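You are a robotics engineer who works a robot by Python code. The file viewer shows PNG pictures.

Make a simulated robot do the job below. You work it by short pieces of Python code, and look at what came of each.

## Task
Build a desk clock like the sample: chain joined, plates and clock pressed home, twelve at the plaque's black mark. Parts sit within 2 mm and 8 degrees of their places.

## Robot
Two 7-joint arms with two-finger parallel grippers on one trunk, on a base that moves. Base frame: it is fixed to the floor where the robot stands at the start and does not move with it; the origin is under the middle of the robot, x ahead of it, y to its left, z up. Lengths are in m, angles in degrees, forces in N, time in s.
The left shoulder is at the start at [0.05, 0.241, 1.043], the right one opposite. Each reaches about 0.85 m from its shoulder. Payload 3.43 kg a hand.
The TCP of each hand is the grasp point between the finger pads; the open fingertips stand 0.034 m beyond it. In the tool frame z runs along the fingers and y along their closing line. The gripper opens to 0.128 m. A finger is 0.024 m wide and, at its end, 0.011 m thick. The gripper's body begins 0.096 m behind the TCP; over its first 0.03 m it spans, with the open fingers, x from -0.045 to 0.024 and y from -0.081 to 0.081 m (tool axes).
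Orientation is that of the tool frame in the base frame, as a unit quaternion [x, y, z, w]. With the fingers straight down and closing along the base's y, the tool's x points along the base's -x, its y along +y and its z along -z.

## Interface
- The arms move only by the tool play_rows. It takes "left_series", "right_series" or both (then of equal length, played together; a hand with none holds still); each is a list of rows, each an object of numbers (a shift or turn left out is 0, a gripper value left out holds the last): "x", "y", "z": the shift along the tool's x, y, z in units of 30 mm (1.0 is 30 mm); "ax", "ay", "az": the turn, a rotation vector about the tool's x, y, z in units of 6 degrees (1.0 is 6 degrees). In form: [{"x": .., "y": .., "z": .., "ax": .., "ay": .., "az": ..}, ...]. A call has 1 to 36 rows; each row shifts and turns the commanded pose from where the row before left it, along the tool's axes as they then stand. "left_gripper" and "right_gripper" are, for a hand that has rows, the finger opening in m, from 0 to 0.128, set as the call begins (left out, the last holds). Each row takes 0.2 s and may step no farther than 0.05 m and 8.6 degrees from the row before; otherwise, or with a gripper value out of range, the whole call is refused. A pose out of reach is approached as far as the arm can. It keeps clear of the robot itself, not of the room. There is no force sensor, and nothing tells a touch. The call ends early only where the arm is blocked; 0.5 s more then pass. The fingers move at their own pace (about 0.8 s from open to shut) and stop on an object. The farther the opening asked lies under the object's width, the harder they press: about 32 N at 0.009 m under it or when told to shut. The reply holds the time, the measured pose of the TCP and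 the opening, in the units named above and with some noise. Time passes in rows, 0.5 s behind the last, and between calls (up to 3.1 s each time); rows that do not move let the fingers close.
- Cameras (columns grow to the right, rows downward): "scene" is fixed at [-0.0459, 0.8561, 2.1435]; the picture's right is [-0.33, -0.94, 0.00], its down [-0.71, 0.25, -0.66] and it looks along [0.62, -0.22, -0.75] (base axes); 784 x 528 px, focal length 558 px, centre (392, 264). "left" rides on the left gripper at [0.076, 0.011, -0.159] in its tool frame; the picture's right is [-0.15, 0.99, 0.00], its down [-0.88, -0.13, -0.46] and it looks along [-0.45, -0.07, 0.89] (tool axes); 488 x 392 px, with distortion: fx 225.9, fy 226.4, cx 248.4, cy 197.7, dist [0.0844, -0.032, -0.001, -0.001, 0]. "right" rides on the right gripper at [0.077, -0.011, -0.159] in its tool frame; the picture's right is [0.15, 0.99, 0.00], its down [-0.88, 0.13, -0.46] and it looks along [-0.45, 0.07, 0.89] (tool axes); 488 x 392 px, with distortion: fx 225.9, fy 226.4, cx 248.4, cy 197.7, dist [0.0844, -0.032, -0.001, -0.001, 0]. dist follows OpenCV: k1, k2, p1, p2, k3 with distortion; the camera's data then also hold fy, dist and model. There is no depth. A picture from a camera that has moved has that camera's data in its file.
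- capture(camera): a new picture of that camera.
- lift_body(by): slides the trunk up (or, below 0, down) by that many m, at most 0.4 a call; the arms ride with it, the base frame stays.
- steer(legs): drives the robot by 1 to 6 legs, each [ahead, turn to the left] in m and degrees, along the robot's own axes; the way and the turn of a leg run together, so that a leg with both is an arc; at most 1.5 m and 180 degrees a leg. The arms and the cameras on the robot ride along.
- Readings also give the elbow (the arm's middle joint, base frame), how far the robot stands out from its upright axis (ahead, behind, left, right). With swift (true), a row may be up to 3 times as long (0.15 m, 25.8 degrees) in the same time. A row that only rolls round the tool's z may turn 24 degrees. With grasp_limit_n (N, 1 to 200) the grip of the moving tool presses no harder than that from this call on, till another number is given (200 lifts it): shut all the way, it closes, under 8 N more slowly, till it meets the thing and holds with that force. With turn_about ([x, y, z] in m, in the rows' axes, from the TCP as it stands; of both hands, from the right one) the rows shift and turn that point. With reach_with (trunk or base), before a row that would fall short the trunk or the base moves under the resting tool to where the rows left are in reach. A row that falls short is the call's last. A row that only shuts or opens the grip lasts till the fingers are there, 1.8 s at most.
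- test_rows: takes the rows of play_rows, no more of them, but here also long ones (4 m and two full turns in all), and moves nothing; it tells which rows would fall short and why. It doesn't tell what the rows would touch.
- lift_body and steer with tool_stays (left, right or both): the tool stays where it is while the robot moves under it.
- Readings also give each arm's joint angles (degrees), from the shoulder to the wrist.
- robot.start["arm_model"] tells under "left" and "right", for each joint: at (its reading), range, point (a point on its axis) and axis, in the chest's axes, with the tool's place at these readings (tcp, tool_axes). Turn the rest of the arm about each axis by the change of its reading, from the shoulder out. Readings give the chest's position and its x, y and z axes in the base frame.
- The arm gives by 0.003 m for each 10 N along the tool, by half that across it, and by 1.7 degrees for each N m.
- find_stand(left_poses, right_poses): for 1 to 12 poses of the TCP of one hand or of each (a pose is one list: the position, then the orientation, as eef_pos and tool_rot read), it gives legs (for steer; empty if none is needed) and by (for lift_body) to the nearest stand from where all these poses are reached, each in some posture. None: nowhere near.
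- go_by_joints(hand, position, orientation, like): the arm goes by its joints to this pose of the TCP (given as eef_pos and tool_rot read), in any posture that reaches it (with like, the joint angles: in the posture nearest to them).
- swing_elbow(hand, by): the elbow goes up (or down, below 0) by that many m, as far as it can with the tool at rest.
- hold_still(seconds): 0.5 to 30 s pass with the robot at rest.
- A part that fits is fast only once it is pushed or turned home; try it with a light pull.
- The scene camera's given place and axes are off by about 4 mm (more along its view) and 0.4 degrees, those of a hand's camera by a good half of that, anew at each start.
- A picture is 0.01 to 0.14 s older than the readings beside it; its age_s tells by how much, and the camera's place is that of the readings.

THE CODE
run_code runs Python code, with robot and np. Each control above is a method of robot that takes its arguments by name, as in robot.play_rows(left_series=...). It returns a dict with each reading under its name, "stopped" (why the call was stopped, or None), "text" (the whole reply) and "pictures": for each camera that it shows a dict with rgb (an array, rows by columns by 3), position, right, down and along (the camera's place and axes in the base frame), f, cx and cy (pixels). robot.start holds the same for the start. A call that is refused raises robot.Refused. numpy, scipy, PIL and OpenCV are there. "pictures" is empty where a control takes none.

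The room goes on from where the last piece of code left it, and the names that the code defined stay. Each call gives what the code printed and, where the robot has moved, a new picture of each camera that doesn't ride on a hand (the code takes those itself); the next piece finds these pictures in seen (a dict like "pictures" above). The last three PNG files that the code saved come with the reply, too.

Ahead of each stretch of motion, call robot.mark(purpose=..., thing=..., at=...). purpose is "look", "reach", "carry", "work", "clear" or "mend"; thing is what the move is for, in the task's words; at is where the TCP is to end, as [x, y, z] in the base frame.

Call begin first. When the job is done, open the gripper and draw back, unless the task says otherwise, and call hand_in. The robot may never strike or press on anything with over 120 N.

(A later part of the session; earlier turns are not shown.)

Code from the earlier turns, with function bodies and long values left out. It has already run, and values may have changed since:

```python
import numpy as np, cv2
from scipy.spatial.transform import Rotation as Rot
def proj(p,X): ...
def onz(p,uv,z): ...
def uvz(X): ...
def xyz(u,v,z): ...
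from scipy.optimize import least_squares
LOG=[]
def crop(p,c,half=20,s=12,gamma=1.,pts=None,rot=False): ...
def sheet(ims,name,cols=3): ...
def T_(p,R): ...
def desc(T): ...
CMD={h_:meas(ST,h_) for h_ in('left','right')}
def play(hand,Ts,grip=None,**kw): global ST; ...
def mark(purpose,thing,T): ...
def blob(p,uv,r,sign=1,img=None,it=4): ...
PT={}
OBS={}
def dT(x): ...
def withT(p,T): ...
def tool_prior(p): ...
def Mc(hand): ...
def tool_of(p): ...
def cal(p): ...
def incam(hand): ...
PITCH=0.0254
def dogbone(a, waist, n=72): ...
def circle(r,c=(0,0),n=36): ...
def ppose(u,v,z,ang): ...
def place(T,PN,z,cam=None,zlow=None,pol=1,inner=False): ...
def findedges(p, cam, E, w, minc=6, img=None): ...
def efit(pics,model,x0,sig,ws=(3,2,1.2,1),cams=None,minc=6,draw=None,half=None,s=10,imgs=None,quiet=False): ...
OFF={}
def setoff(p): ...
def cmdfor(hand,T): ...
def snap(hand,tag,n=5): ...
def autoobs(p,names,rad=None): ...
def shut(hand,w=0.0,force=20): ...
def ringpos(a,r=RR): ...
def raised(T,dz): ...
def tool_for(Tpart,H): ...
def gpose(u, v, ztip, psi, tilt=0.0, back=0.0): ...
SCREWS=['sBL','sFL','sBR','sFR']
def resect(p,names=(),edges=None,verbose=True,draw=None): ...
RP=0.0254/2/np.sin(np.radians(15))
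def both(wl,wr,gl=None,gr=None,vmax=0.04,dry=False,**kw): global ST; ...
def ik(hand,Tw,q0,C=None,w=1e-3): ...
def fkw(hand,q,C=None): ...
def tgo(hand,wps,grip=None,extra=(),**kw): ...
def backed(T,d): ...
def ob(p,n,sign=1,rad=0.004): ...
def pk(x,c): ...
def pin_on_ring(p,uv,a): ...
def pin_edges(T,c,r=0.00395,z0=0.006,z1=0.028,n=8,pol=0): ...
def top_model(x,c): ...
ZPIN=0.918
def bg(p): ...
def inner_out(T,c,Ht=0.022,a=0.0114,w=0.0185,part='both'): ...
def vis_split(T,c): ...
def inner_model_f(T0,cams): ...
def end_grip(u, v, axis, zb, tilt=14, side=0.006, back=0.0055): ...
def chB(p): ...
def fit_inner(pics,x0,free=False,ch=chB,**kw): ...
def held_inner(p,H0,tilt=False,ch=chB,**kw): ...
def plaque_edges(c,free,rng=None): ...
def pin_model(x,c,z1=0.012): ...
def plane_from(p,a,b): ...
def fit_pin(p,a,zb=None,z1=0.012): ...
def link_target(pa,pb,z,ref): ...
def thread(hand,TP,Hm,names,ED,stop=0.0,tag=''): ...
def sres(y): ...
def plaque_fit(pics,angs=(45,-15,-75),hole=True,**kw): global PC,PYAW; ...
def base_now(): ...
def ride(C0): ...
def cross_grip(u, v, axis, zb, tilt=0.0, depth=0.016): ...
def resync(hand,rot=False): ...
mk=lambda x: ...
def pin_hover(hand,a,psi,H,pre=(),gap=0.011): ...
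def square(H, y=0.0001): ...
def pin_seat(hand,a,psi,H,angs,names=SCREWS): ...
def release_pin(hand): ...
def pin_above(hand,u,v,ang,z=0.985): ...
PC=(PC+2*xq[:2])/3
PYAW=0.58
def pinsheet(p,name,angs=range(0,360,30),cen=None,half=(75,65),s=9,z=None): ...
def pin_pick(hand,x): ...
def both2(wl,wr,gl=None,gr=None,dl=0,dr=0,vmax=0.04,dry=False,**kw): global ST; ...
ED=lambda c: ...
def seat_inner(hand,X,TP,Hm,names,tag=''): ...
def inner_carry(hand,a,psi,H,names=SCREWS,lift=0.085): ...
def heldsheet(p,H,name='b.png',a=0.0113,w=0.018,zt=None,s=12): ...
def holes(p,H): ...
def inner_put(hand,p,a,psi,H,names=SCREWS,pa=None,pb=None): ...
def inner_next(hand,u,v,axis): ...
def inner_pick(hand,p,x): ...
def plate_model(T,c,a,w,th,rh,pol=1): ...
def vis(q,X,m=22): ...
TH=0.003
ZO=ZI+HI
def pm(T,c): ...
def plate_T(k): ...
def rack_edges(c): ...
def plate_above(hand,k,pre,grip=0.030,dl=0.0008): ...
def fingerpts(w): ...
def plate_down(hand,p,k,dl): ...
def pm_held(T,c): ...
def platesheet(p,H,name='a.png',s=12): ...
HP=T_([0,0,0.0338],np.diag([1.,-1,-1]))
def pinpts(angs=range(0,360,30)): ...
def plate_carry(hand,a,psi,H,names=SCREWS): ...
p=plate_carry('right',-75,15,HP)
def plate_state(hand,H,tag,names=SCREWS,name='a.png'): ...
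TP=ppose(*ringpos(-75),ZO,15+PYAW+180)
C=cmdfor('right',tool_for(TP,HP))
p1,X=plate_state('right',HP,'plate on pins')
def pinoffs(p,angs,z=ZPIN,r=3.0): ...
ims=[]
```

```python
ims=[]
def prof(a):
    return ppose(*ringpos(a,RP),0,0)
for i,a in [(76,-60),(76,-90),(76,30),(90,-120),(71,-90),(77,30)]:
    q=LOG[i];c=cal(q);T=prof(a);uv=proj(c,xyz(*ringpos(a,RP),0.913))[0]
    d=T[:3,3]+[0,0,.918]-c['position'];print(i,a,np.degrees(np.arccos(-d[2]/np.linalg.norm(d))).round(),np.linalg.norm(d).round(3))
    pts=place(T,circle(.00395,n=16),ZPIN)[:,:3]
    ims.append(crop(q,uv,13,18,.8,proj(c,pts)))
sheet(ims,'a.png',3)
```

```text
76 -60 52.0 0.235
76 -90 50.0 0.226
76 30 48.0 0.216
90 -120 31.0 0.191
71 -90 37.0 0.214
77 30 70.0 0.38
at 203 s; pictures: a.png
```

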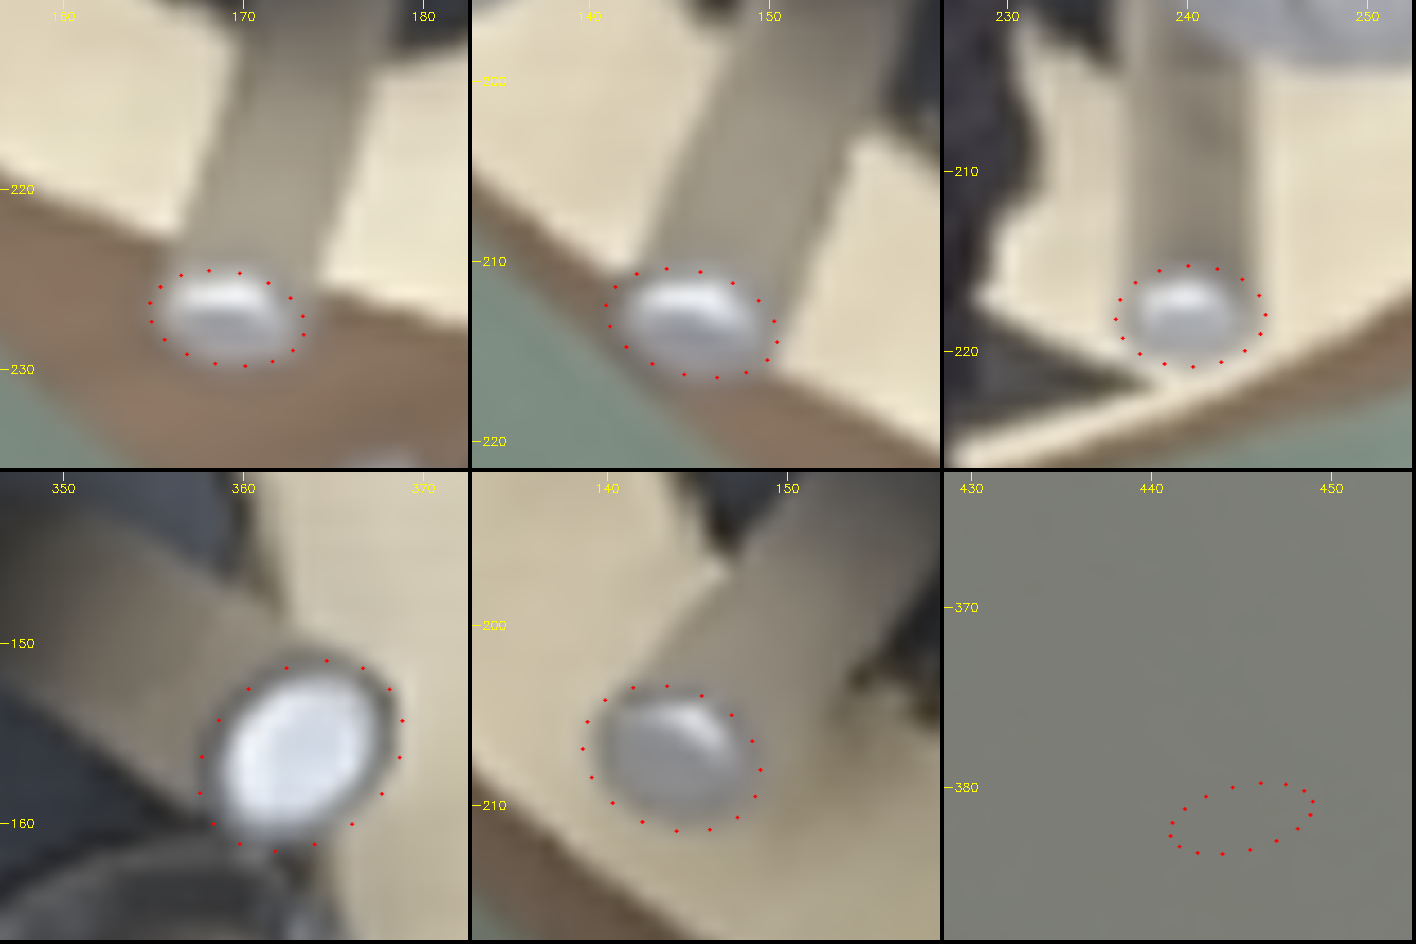

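```python
e=xyz(*(ringpos(-75)-X[:2]),0);print(uvz(e)*1000)
C2=CMD['right'].copy();C2[:3,3]+=e
mark('work','plate',C2)
play('right',[raised(C2,d) for d in (0.005,0.005,0.0025,0)])
p2,X=plate_state('right',HP,'plate recentred')
```

```text
[-0.4548 -0.3447  0.    ]
right t 204.3 meas [ 0.9181  0.2443  0.9494 15.5338  0.0725 -0.1449] | meas-cmd mm [-0.6 -1.7  4.2] deg [-0.1   0.13 -0.38] grip 0.02 q [96.5, 12.7, -93.6, 103.3, 95.6, -86.6, 74.2] chest z 1.1683 stopped None
   ["right joints allow a turn about the tool's z of: [100.0, -240.0]"]
resect [-0.3  0.5  3.4  1.2  0.   0. ] pts ['sBL', 'sFL', 'sBR', 'sFR'] [-0.1  0.4  0.1  0.3 -0.   0.2 -0.2  0.3] edges 131 med 0.18
plate at [0.9184 0.2453 0.9142] over seat 1.81 mm lag mm [0.62 0.26 2.81]
at 204 s; pictures: scene, a.png
```

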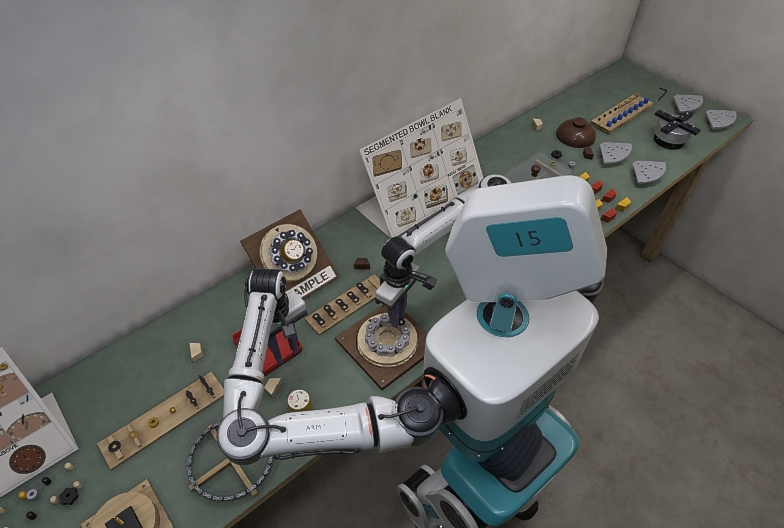

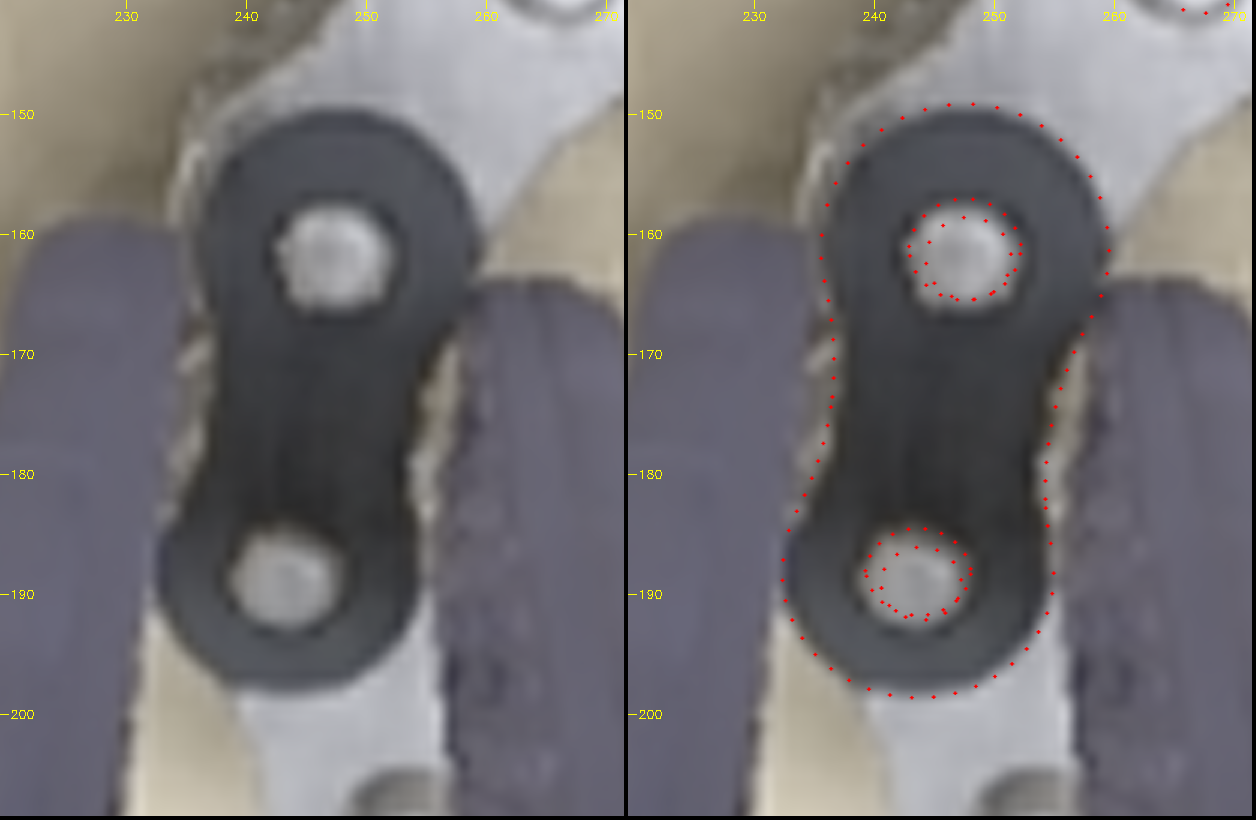

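```python
C3=raised(C2,-0.006);mark('work','plate',C3)
play('right',[raised(C2,d) for d in (-0.002,-0.004,-0.006)])
p3,X=plate_state('right',HP,'plate pressed')
```

```text
right t 205.1 meas [ 0.918   0.2443  0.9493 15.534   0.1812 -0.1811] | meas-cmd mm [-0.7 -1.7 10.1] deg [-0.1   0.24 -0.41] grip 0.02 q [96.3, 12.7, -93.6, 103.2, 95.4, -86.6, 74.1] chest z 1.1685 stopped None
   ["right joints allow a turn about the tool's z of: [100.0, -240.0]"]
resect [-0.4  0.4  3.4  1.1  0.  -0. ] pts ['sBL', 'sFL', 'sBR', 'sFR'] [-0.1  0.4  0.1  0.3 -0.   0.1 -0.2  0.2] edges 131 med 0.20
plate at [0.9184 0.2453 0.9141] over seat 1.73 mm lag mm [0.57 0.24 8.73]
at 205 s; pictures: scene, a.png
```

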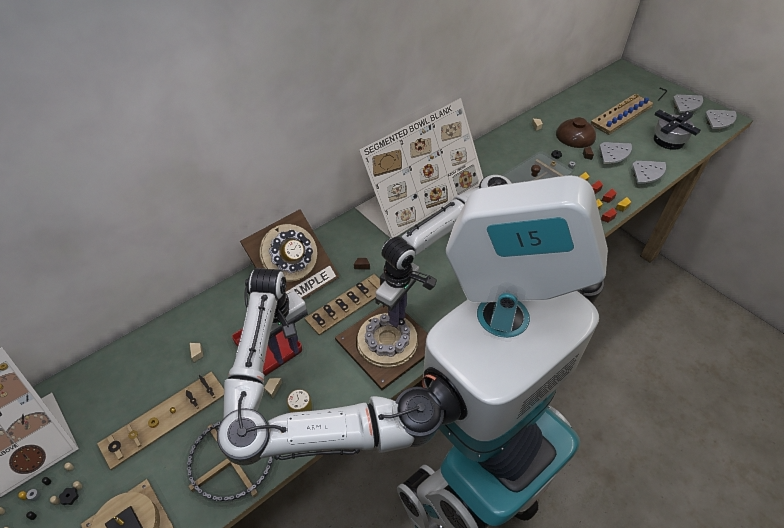

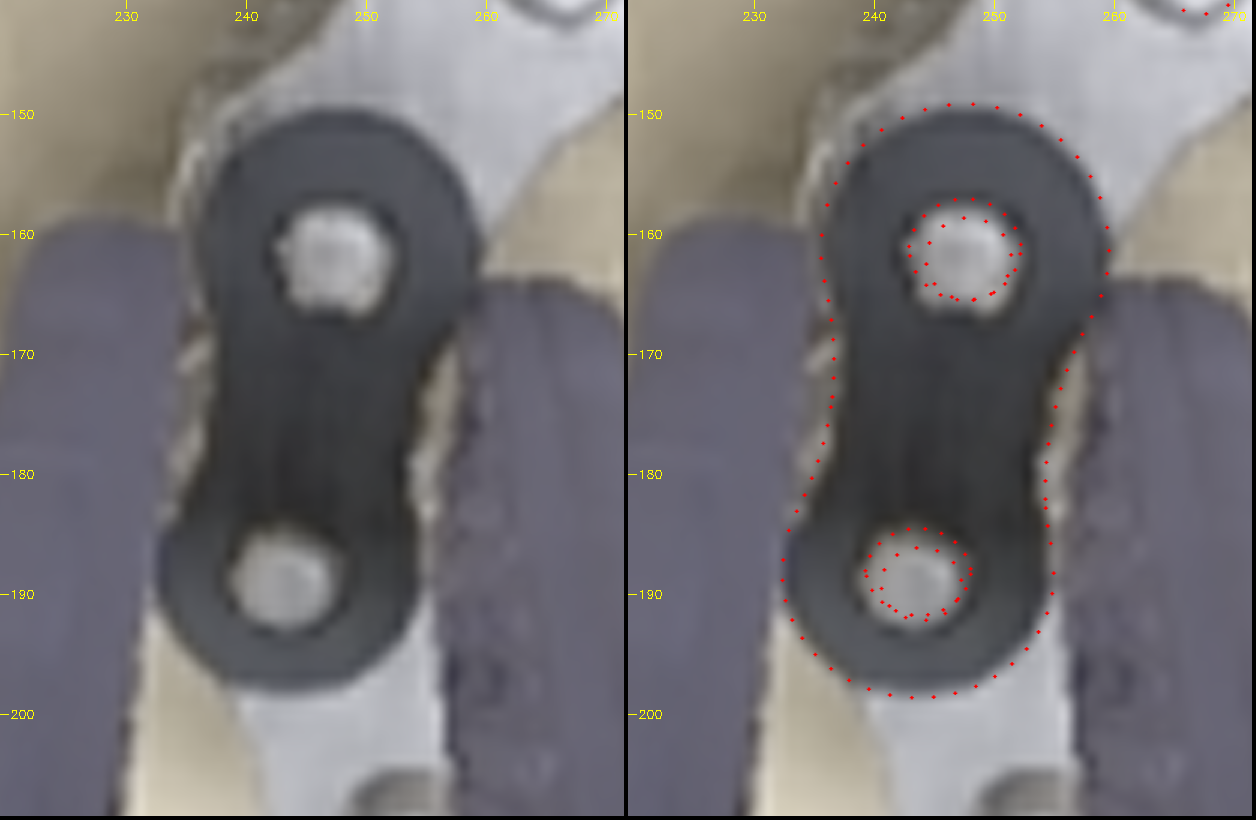

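```python
def resect2(p,names=SCREWS,edges=ED,sz=0.003):
    autoobs(p,names);nm=[n for n in names if (p['id'],n) in OBS]
    pri=tool_prior(p);M=Mc(p['hand']);sg=np.r_[.0015,.0015,sz,[np.radians(.1)]*3];y=np.zeros(6)
    camf=lambda y:withT(p,pri@dT(y*sg)@M)
    for w in (2,1.2,1):
        E=edges(camf(y));e,n,ok=findedges(p,camf(y),E,w,3)
        def res(y):
            c=camf(y);return np.concatenate([y,(proj(c,[PT[k] for k in nm])-[OBS[(p['id'],k)] for k in nm]).ravel()/.35,((proj(c,E[ok,:3])-e[ok])*n[ok]).sum(1)/.5])
        so=least_squares(res,y,loss='soft_l1',f_scale=1.);y=so.x
    return uvz((pri@dT(y*sg))[:3,3])
for q in (p,p1,p2,p3): print(q['id'],'vision',resect2(q),'mixed',uvz(tool_of(q)[:3,3]),'reading',uvz(q['tcp']),'cam reading',uvz(q['tool0'][:3,3]))
# top height of the seated inner links, from several views
for a,ids in [(195,(80,83,87,90,94,97,p['id'],p3['id'],72,76)),(135,(80,83,87,90,94,97,p['id'],p3['id'],72,76))]:
    pics=[LOG[i] for i in ids]
    def m(x,c):
        T=ppose(x[0],x[1],x[2],x[3]);E=place(T,dogbone(x[4],0.018),0,pol=-1)
        d=c['position']-T[:3,3];d[2]=0;d/=np.linalg.norm(d);E[:,6:9]@d
        return E
    x=efit(pics,m,[*ringpos(a),ZO,a+90+PYAW,0.0113],[.002,.002,.002,3,.0005],ws=(1.5,1),minc=4,draw='a.png' if a==195 else None,half=36,s=5)
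S=xyz(1.24,0.34,0.97);cs=[]
for q in LOG:
    c=cal(q);d=S-c['position'];uv=proj(c,S)[0]
    if q['id']>=25 and d@c['along']>0 and 10<uv[0]<478 and 0<uv[1]<240: cs.append((round(np.linalg.norm(d),3),q['id'],np.round(uv)))
print(sorted(cs,key=lambda t:t[0])[:8])
```

```text
102 vision [0.9172 0.2445 0.9558] mixed [0.9172 0.2445 0.9558] reading [0.9169 0.2441 0.9553] cam reading [0.9176 0.2428 0.9564]
103 vision [0.9184 0.246  0.9521] mixed [0.9185 0.2459 0.9521] reading [0.9188 0.2463 0.9536] cam reading [0.9197 0.2455 0.9528]
104 vision [0.9183 0.2454 0.948 ] mixed [0.9183 0.2454 0.948 ] reading [0.9181 0.2443 0.9494] cam reading [0.9183 0.2455 0.9493]
105 vision [0.9182 0.2454 0.9479] mixed [0.9183 0.2453 0.9479] reading [0.918  0.2443 0.9493] cam reading [0.9181 0.2455 0.9492]
fit [  0.8604   0.2785   0.912  286.1556   0.011 ] sd [0.     0.     0.0001 0.0826 0.    ] n 687 med px 0.21
fit [  0.8723   0.3246   0.912  225.4859   0.0109] sd [0.     0.     0.0001 0.0918 0.    ] n 558 med px 0.22
[(np.float64(0.309), 88, array([230., 192.])), (np.float64(0.315), 87, array([ 13., 138.])), (np.float64(0.455), 85, array([185., 220.])), (np.float64(0.455), 86, array([185., 221.]))]
at 205 s; pictures: a.png
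```

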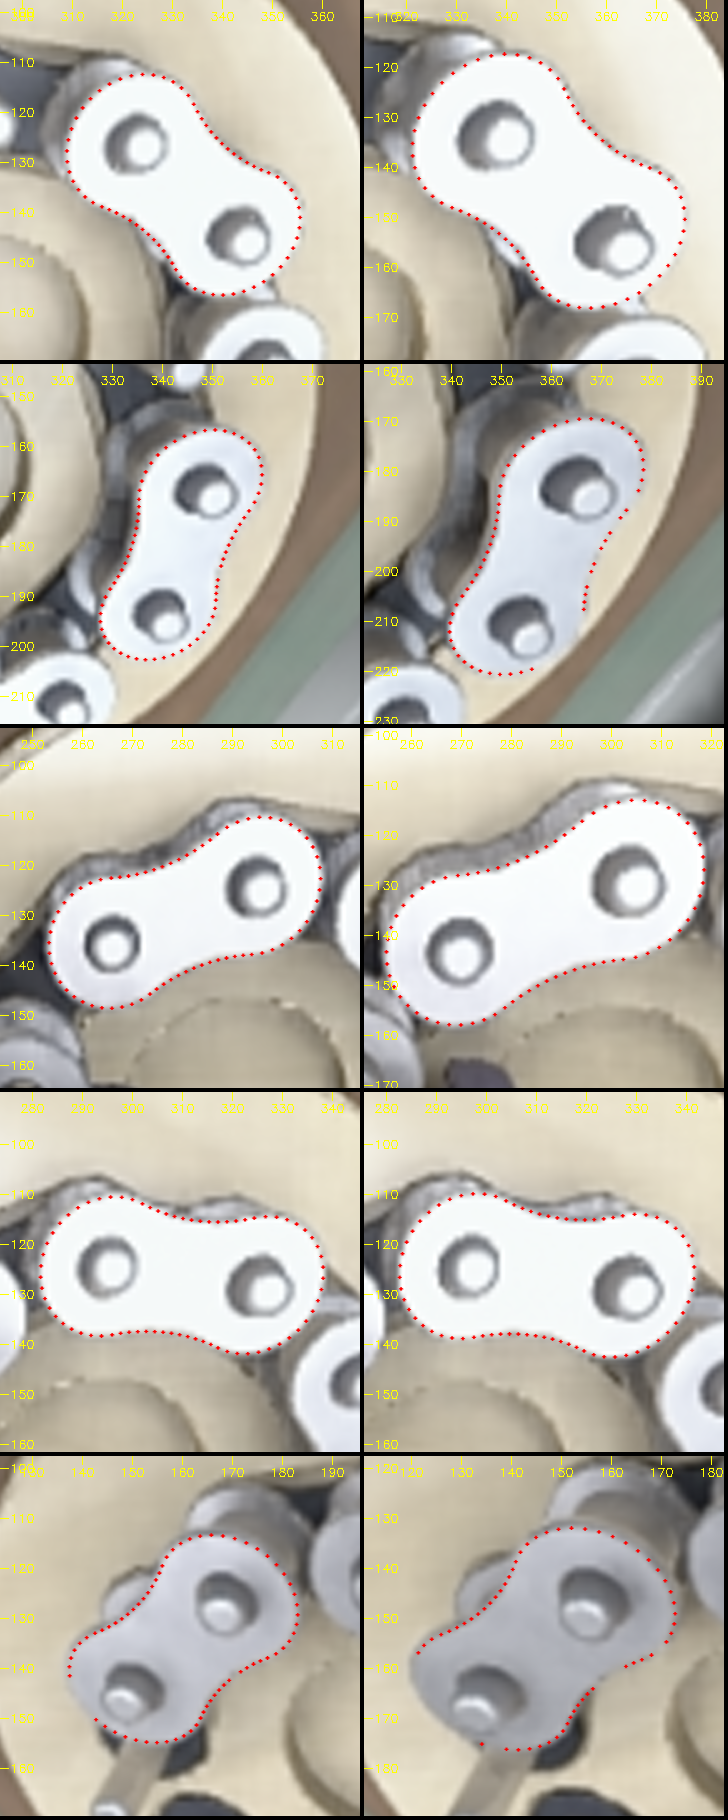

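```python
C4=raised(C2,0.0053);mark('work','plate',C4)
play('right',[raised(C2,d) for d in (-0.002,0.002,0.004,0.0053)])
p4,X=plate_state('right',HP,'plate pulled')
ims=[]
for q in (p3,p4): ims.append(crop(q,(262,172),(42,58),8,.7))
sheet(ims,'b.png',2)
for q in (p3,p4): print([blob(q,uv,4.,1) for uv in((247.3,162),(243.3,188.8))])
```

```text
right t 206.2 meas [ 0.9184  0.2454  0.9509 15.425   0.0727 -0.1449] | meas-cmd mm [-0.3 -0.7  0.4] deg [-0.21  0.13 -0.38] grip 0.02 q [96.6, 12.7, -93.2, 103.2, 95.9, -87.0, 74.2] chest z 1.1681 stopped None
   ["right joints allow a turn about the tool's z of: [100.0, -240.0]"]
resect [ 0.4  0.3  0.5  0.6 -0.1 -0.1] pts ['sBL', 'sFL', 'sBR', 'sFR'] [-0.1  0.3  0.2  0.4 -0.1  0.2 -0.3  0.3] edges 132 med 0.15
plate at [0.9184 0.2457 0.9169] over seat 4.45 mm lag mm [0.62 0.67 0.15]
[array([247.7513, 161.9631]), array([243.1659, 189.1318])]
[array([247.5964, 160.8881]), array([243.4574, 187.8356])]
at 206 s; pictures: scene, a.png, b.png
```

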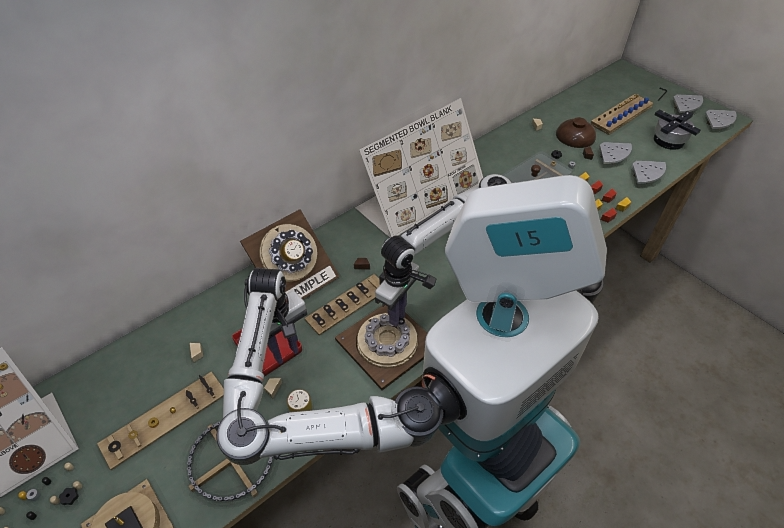

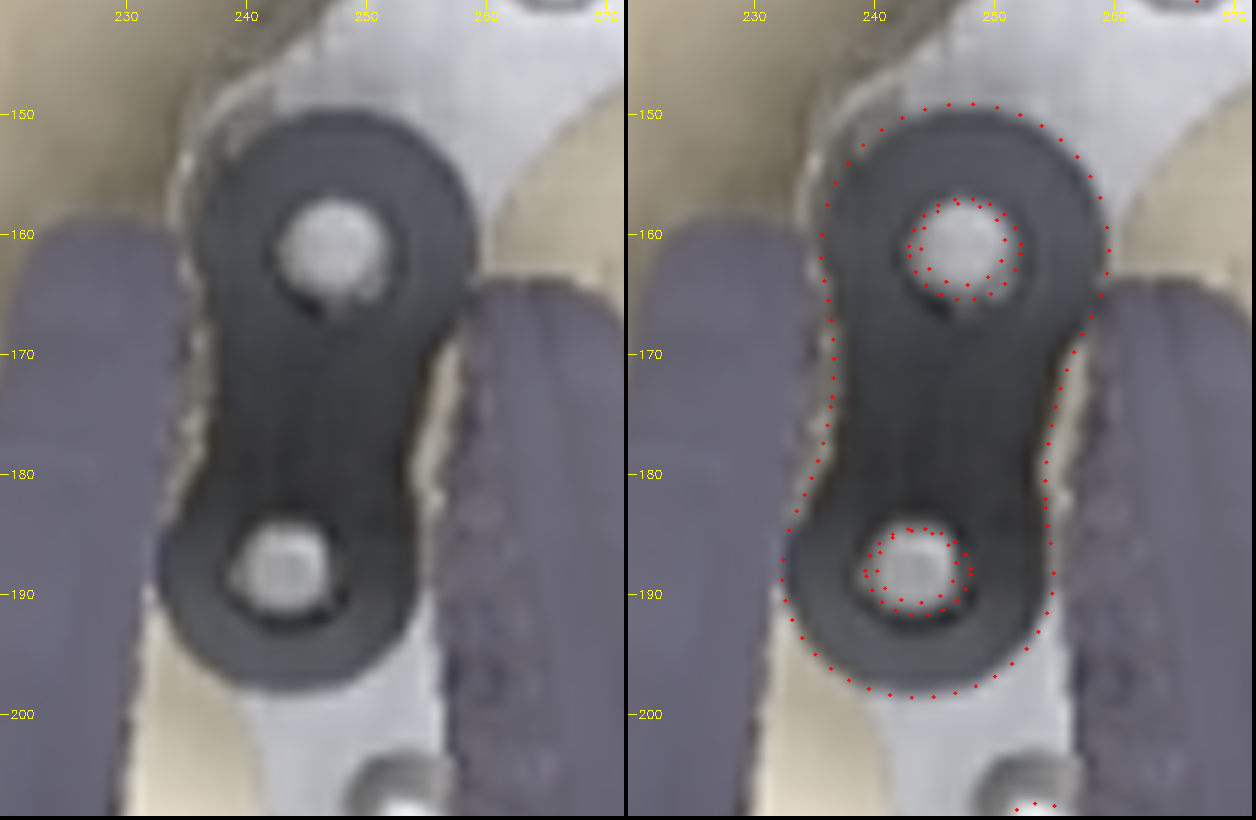

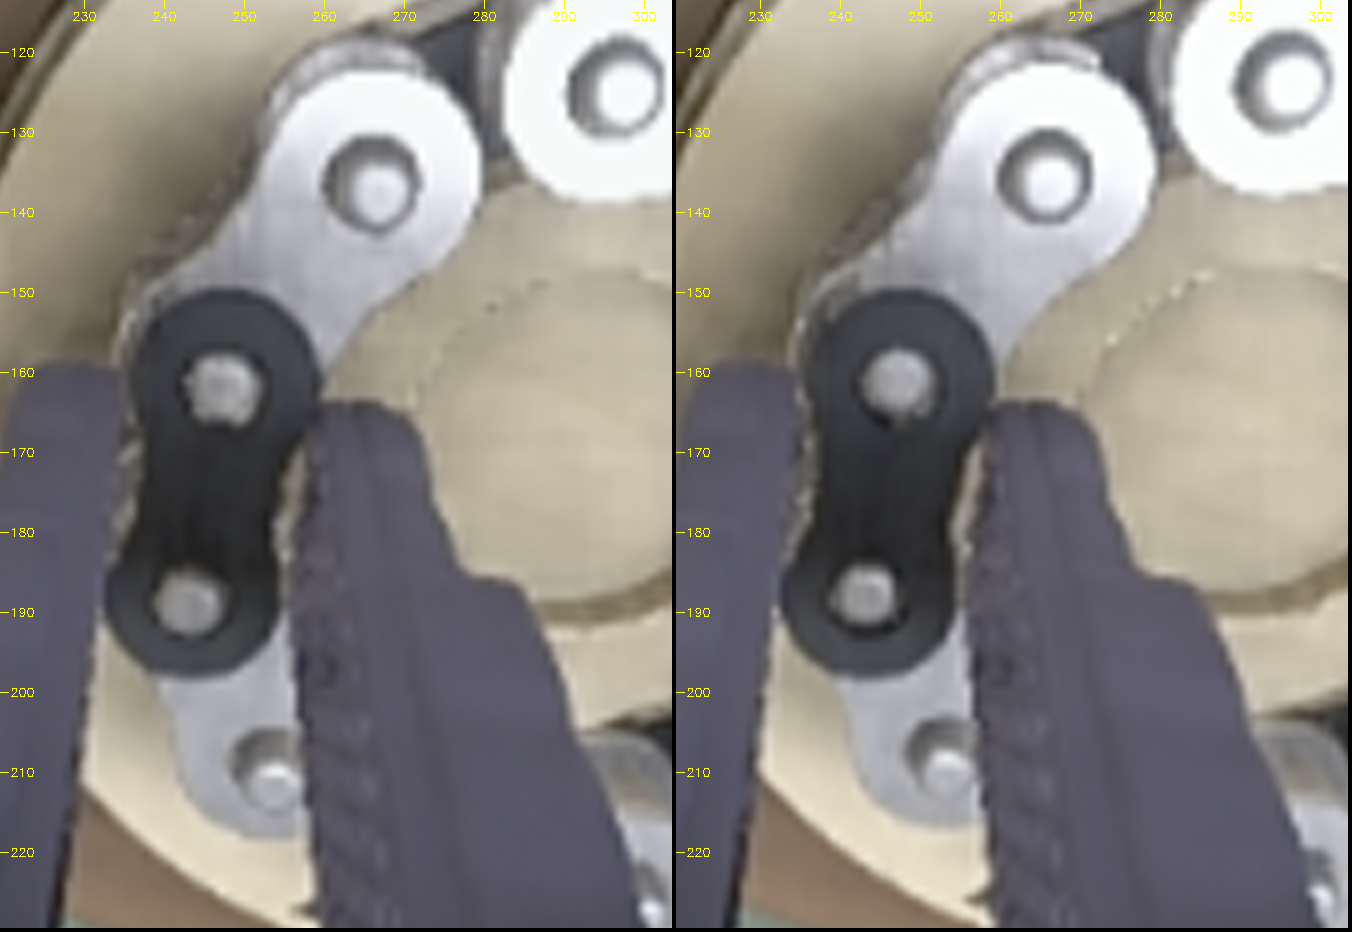

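```python
setoff(p4)
T5=tool_for(TP,HP);T5[2,3]=0.9488;C5=cmdfor('right',T5);mark('mend','plate',C5)
play('right',[raised(C5,0.0007),C5])
shut('right',0.026,30)
p5,X=plate_state('right',HP,'plate let go')
c=cal(p5)
x=efit([p5],lambda x,c:pm(ppose(*x[:4]),c),[*ringpos(-75),0.9135,15+PYAW],[.001,.001,.002,2],ws=(1.5,1),minc=3)
```

```text
off [-0.35 -0.28  0.14] [-0.36 -0.21 -0.09]
right t 207.0 meas [ 0.9194  0.2457  0.9499 15.425   0.0727 -0.1449] | meas-cmd mm [0.9 0.  1.2] deg [-0.25  0.18 -0.54] grip 0.02 q [96.5, 12.7, -93.3, 103.2, 95.6, -86.8, 74.2] chest z 1.1682 stopped None
   ["right joints allow a turn about the tool's z of: [100.0, -240.0]"]
right t 208.0 meas [ 0.9196  0.2455  0.9499 15.4257 -0.2541  0.3258] | meas-cmd mm [ 1.1 -0.2  1.2] deg [-0.25 -0.15 -0.07] grip 0.0261 q [96.3, 13.0, -93.2, 103.1, 95.9, -86.7, 73.8] chest z 1.1682 stopped None
   ["right joints allow a turn about the tool's z of: [100.0, -240.0]"]
fail 107 sBR [190.1536 202.8127] None
resect [ 0.6  1.1  1.5  0.6  0.3 -0.3] pts ['sFL', 'sFR'] [ 0.2  0.3 -0.3  0.4] edges 131 med 0.19
plate at [0.9185 0.2455 0.9155] over seat 3.06 mm lag mm [0.56 0.02 0.46]
fit [ 0.9191  0.2459  0.9131 15.0621] sd [0.0002 0.0001 0.0005 0.2581] n 104 med px 0.22
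at 208 s; pictures: scene, a.png
```

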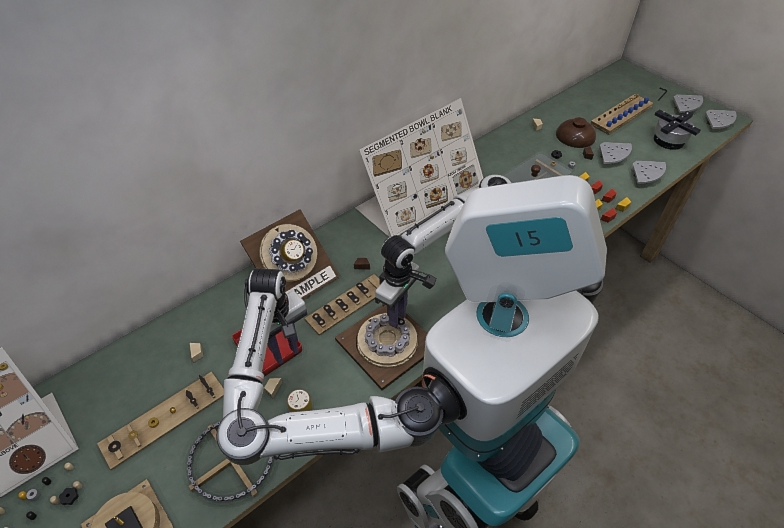

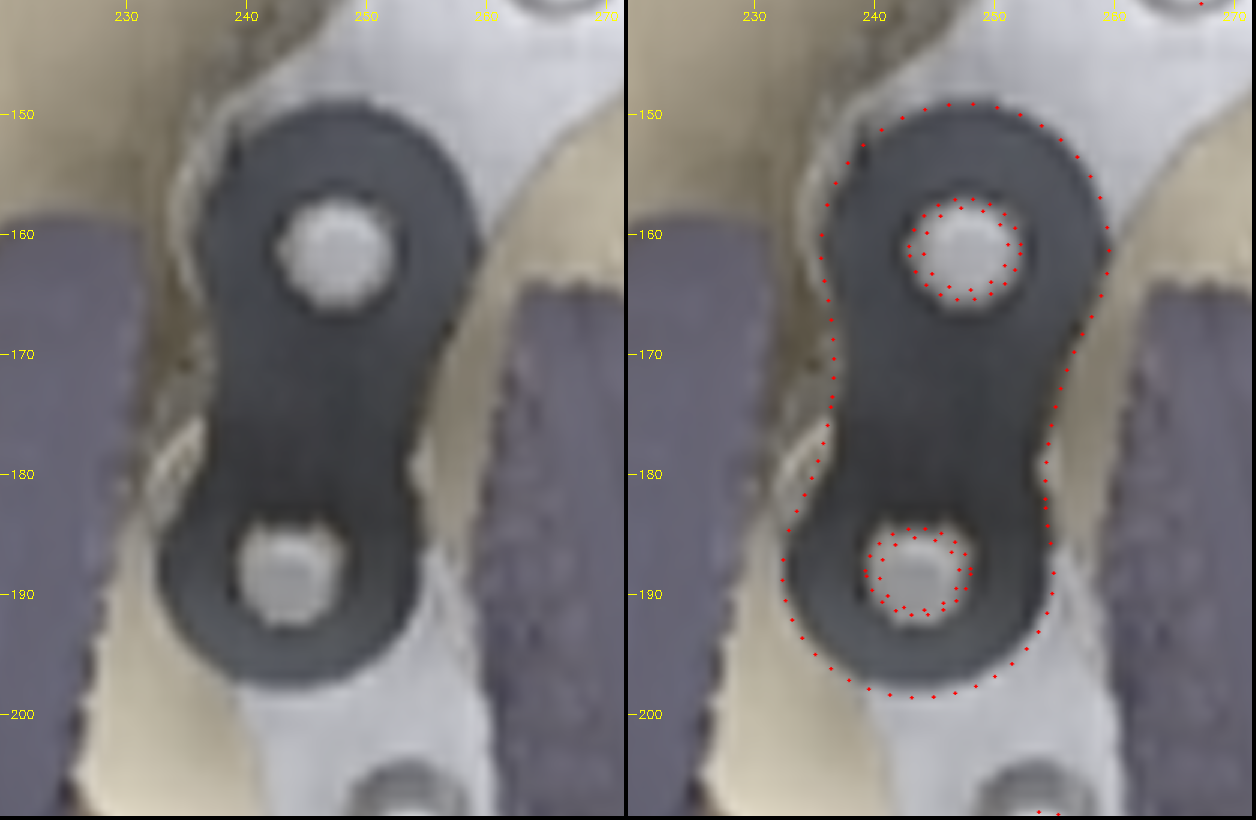

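```python
def pm_out(T,c):
    E=pm(T,c);loc=(E[:,:3]-T[:3,3])@T[:3,:3];r=np.minimum(np.hypot(loc[:,0]-PITCH/2,loc[:,1]),np.hypot(loc[:,0]+PITCH/2,loc[:,1]))
    return E[(r>0.006)&(np.abs(loc[:,0])>0.0165)]
p5b=snap('right','plate let go b',16);resect(p5b,SCREWS,ED)
for q in (p,p1,p2,p3,p4,p5,p5b):
    ci=incam('right')
    x=efit([q],lambda x,c:pm_out(HP@T_(x[:3],Rot.from_euler('z',np.radians(x[3])).as_matrix()),c),[0,0,0,0],[.002,.002,.01,2],ws=(1.5,1),minc=3,cams=[ci],quiet=True)
    x2=efit([q],lambda x,c:pm_out(HP@T_([x[0],x[1],0],Rot.from_euler('z',np.radians(x[2])).as_matrix()),c),[0,0,0],[.002,.002,2],ws=(1.5,1),minc=3,cams=[ci],quiet=True)
    print(q['id'],np.round(x[:3]*1000,2),np.round(x2[:2]*1000,2),uvz(tool_of(q)[:3,3]))
```

```text
fail 108 sBR [190.1536 202.8127] None
resect [ 0.6  1.1  1.5  0.6  0.3 -0.3] pts ['sFL', 'sFR'] [ 0.2  0.3 -0.3  0.4] edges 131 med 0.19
102 [-0.67 -0.12 -1.45] [-0.13  0.03] [0.9172 0.2445 0.9558]
103 [-0.57 -0.07 -1.23] [-0.11  0.06] [0.9185 0.2459 0.9521]
104 [-0.45  0.01 -0.96] [-0.11  0.09] [0.9183 0.2454 0.948 ]
105 [-0.43  0.01 -0.99] [-0.08  0.1 ] [0.9183 0.2453 0.9479]
106 [-0.55 -0.08 -1.23] [-0.08  0.05] [0.9183 0.2458 0.9507]
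107 [-0.2  -0.01 -1.49] [0.43 0.18] [0.9187 0.2455 0.9493]
108 [-0.2  -0.01 -1.5 ] [0.43 0.18] [0.9187 0.2455 0.9493]
at 208 s; pictures: none, as the robot has not moved
```

```python
setoff(p5)
def tipT(a,psi,z): return gpose(*ringpos(a),z,psi+PYAW)
ZTOP=0.9141+TH
Cp=cmdfor('right',tipT(-75,15,ZTOP));mark('work','plate',raised(Cp,-0.011))
play('right',[raised(Cp,0.001),raised(Cp,0.003)])
play('right',[raised(Cp,0.003)],grip=0.0108)
p6=snap('right','straddle',8);resect(p6,SCREWS,ED);print(desc(tool_of(p6)))
sheet([crop(p6,(246,175),(30,38),12,.6)],'a.png',1)
```

```text
off [ 0.21 -0.26  0.6 ] [-0.26  0.12 -0.19]
right t 208.7 meas [ 0.9186  0.2462  0.9544 15.4249 -0.0361 -0.1088] | meas-cmd mm [0.7 0.5 0.9] deg [-0.35 -0.22 -0.32] grip 0.0261 q [96.8, 12.7, -92.9, 103.2, 96.1, -87.3, 74.1] chest z 1.1682 stopped None
   ["right joints allow a turn about the tool's z of: [100.0, -240.0]"]
right t 209.5 meas [ 0.9184  0.2461  0.9545 15.5333  0.2898  0.145 ] | meas-cmd mm [0.5 0.4 1. ] deg [-0.24  0.1  -0.07] grip 0.0112 q [96.8, 13.1, -92.8, 103.8, 95.8, -86.9, 74.4] chest z 1.1682 stopped None
   ["right joints allow a turn about the tool's z of: [100.0, -240.0]"]
resect [ 0.7  0.5  1.6  0.6  0.2 -0.3] pts ['sBL', 'sFL', 'sBR', 'sFR'] [ 0.   0.4  0.2  0.3  0.   0.2 -0.2  0.3] edges 133 med 0.21
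[ 0.9182  0.2454  0.9541 15.492   0.4774  0.0477]
at 210 s; pictures: scene, a.png
```

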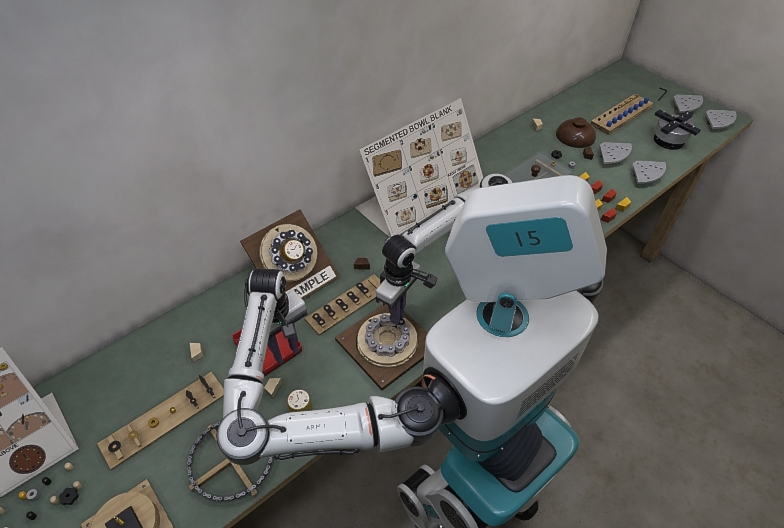

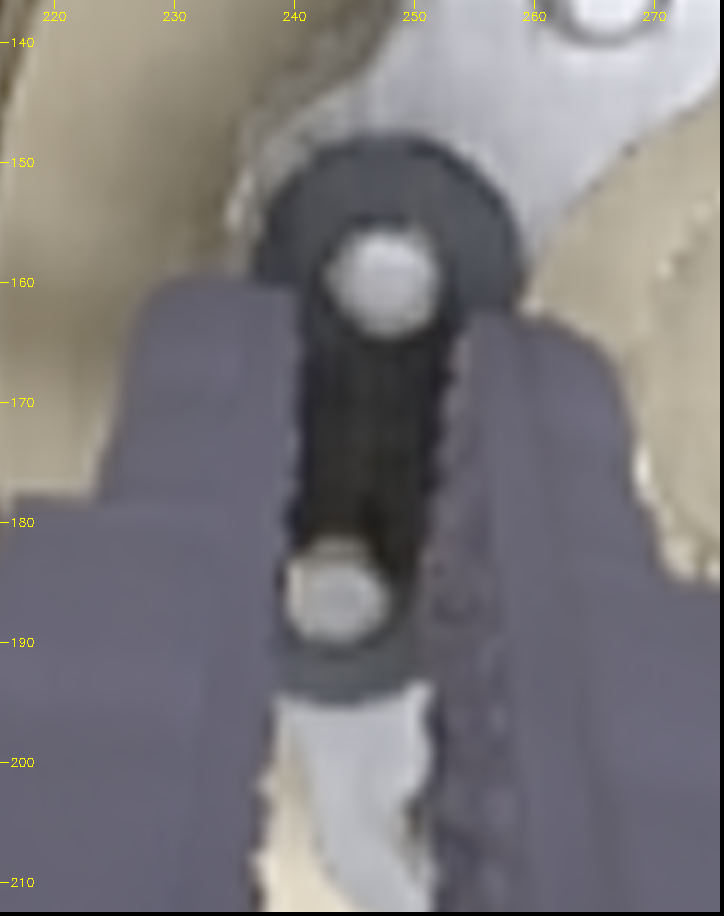

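```python
setoff(p6);Cp=cmdfor('right',tipT(-75,15,ZTOP))
def tipz(hand,tag):
    q=snap(hand,tag,6);resect(q,SCREWS,ED,verbose=False);z=uvz(tool_of(q)[:3,3]);lag=(z[2]-CMD[hand][2,3]-OFF[hand][0][2])*1000
    print(tag,'tips at %.2f mm, lag %.1f mm'%((z[2]-0.034)*1000,lag),z[:2]);return q,z[2]-0.034
play('right',[raised(Cp,d) for d in (0.001,-0.001,-0.003)]);q,z0=tipz('right','press 3')
for d in (0.008,0.012,0.016):
    r=play('right',[raised(Cp,-d+0.002),raised(Cp,-d)]);q,z=tipz('right','press %d'%(d*1000))
    if r['stopped'] or z<z0-0.0006: break
sheet([crop(q,(246,175),(30,38),12,.6)],'a.png',1)
```

```text
off [ 0.26 -0.35  0.6 ] [-0.08 -0.32 -0.28]
right t 210.3 meas [ 0.9178  0.2447  0.9513 16.0411 -0.0367 -0.1086] | meas-cmd mm [-0.1 -1.1  3.8] deg [ 0.18  0.25 -0.28] grip 0.0112 q [96.5, 12.8, -93.0, 103.4, 95.7, -87.1, 73.8] chest z 1.1684 stopped None
   ["right joints allow a turn about the tool's z of: [100.0, -240.0]"]
press 3 tips at 917.57 mm, lag 3.5 mm [0.9179 0.2456]
right t 210.9 meas [ 0.9177  0.2449  0.9512 16.0413  0.0719 -0.1453] | meas-cmd mm [-0.1 -0.9  8.7] deg [ 0.18  0.36 -0.31] grip 0.0112 q [96.4, 12.7, -93.0, 103.2, 95.6, -87.1, 73.7] chest z 1.1673 stopped None
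   ["right joints allow a turn about the tool's z of: [100.0, -240.0]"]
press 8 tips at 917.50 mm, lag 8.4 mm [0.9179 0.2457]
right t 211.6 meas [ 0.9178  0.245   0.9511 16.0412  0.0352 -0.2539] | meas-cmd mm [-0.1 -0.8 12.6] deg [ 0.18  0.32 -0.42] grip 0.0112 q [96.3, 12.6, -93.0, 103.1, 95.5, -87.1, 73.7] chest z 1.1672 stopped None
   ["right joints allow a turn about the tool's z of: [100.0, -240.0]"]
press 12 tips at 917.50 mm, lag 12.4 mm [0.9178 0.2458]
right t 212.2 meas [ 0.9177  0.245   0.9511 16.0048  0.3255 -0.1099] | meas-cmd mm [-0.2 -0.8 16.6] deg [ 0.14  0.61 -0.28] grip 0.0112 q [96.3, 12.6, -93.0, 103.1, 95.4, -87.2, 73.7] chest z 1.1676 stopped None
   ["right joints allow a turn about the tool's z of: [100.0, -240.0]"]
press 16 tips at 917.48 mm, lag 16.4 mm [0.9177 0.2458]
at 212 s; pictures: scene, a.png
```

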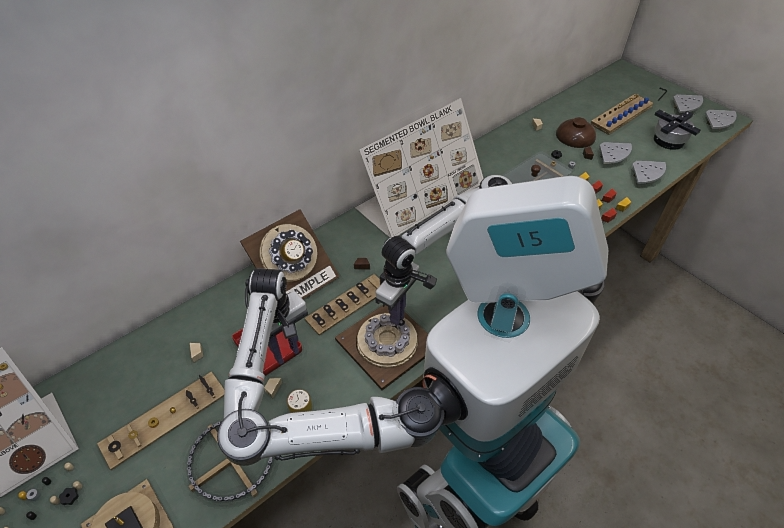

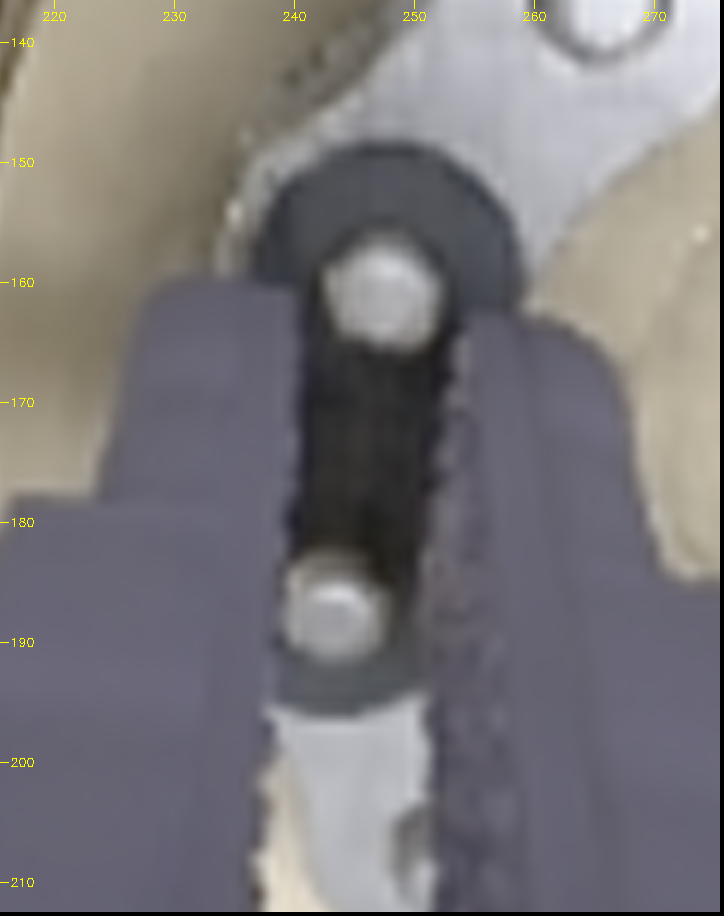

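```python
Cg=cmdfor('right',tipT(-75,15,0.9146));mark('work','plate',Cg)
play('right',[raised(Cp,d) for d in (-0.009,-0.002,0.002)])
play('right',[raised(Cp,0.002)],grip=0.027)
play('right',[raised(Cg,0.001),Cg])
qa,za=tipz('right','before grip')
shut('right',0,20)
qb,zb=tipz('right','gripped')
sheet([crop(q,(250,175),(30,42),10,.6) for q in (qa,qb)],'a.png',2)
```

```text
right t 213.2 meas [ 0.9182  0.2448  0.9539 16.0413  0.0719 -0.1453] | meas-cmd mm [ 0.4 -1.   1.4] deg [ 0.18  0.36 -0.31] grip 0.0112 q [97.6, 12.7, -93.5, 103.2, 96.7, -86.7, 73.6] chest z 1.166 stopped None
   ["right joints allow a turn about the tool's z of: [100.0, -240.0]"]
right t 214.0 meas [ 0.9182  0.2448  0.9542 16.0413  0.0719 -0.1453] | meas-cmd mm [ 0.4 -1.   1.7] deg [ 0.18  0.36 -0.31] grip 0.0273 q [97.6, 12.7, -93.5, 103.3, 96.7, -86.7, 73.6] chest z 1.1662 stopped None
   ["right joints allow a turn about the tool's z of: [100.0, -240.0]"]
right t 214.7 meas [ 0.9179  0.2447  0.9493 16.0413  0.0719 -0.1453] | meas-cmd mm [ 0.  -1.1  1.3] deg [ 0.18  0.36 -0.31] grip 0.0273 q [97.1, 12.7, -93.9, 103.3, 96.2, -86.3, 73.7] chest z 1.1662 stopped None
   ["right joints allow a turn about the tool's z of: [100.0, -240.0]"]
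fail 114 sBR [190.189  203.2824] None
before grip tips at 914.57 mm, lag -0.0 mm [0.918  0.2456]
right t 215.7 meas [ 0.9179  0.2448  0.9493 16.0413  0.0719 -0.1453] | meas-cmd mm [ 0.  -1.   1.3] deg [ 0.18  0.36 -0.31] grip 0.0203 q [97.1, 12.7, -93.9, 103.3, 96.2, -86.3, 73.7] chest z 1.1662 stopped None
   ["right joints allow a turn about the tool's z of: [100.0, -240.0]"]
gripped tips at 914.68 mm, lag 0.1 mm [0.9179 0.2456]
at 216 s; pictures: scene, a.png
```

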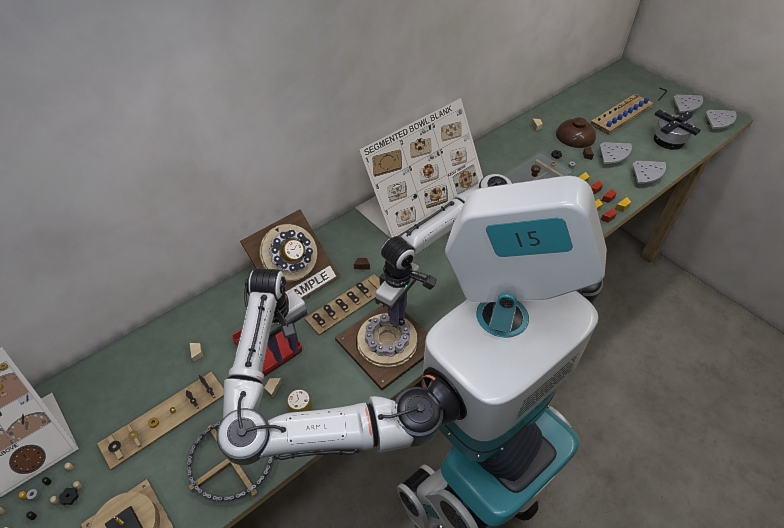

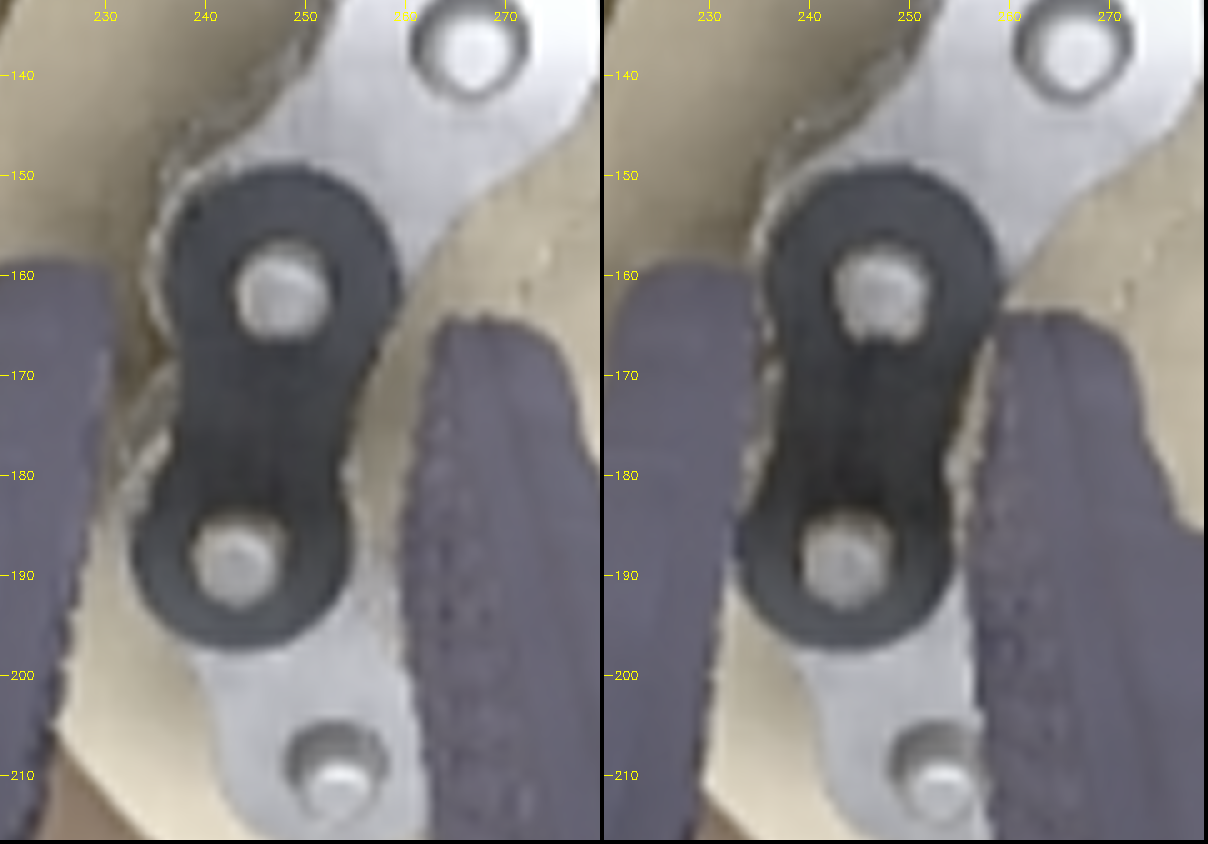

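```python
play('right',[raised(Cg,d) for d in (0.001,0.002)])
qc,zc=tipz('right','pulled')
sheet([crop(q,(255,172),(38,56),8,.6) for q in (qb,qc)],'a.png',2)
for q in (qb,qc):
    x2=efit([q],lambda x,c:pm_out(HP@T_([x[0],x[1],0],Rot.from_euler('z',np.radians(x[2])).as_matrix()),c),[0,0,0],[.002,.002,2],ws=(1.5,1),minc=3,cams=[incam('right')],quiet=True)
    print(np.round(x2[:2]*1000,2),[blob(q,uv,4.,1) for uv in((247.3,162),(243.3,188.8))])
```

```text
right t 216.4 meas [ 0.9178  0.2451  0.9499 16.0412  0.0352 -0.2539] | meas-cmd mm [-0.  -0.7 -0.1] deg [ 0.18  0.32 -0.42] grip 0.0203 q [97.2, 12.7, -93.8, 103.3, 96.3, -86.5, 73.7] chest z 1.1662 stopped None
   ["right joints allow a turn about the tool's z of: [100.0, -240.0]"]
pulled tips at 915.92 mm, lag -0.7 mm [0.918  0.2455]
[0.58 0.39] [array([247.6209, 161.9382]), array([243.4395, 189.0186])]
[0.54 0.35] [array([247.6889, 161.8984]), array([243.4101, 189.0533])]
at 216 s; pictures: scene, a.png
```

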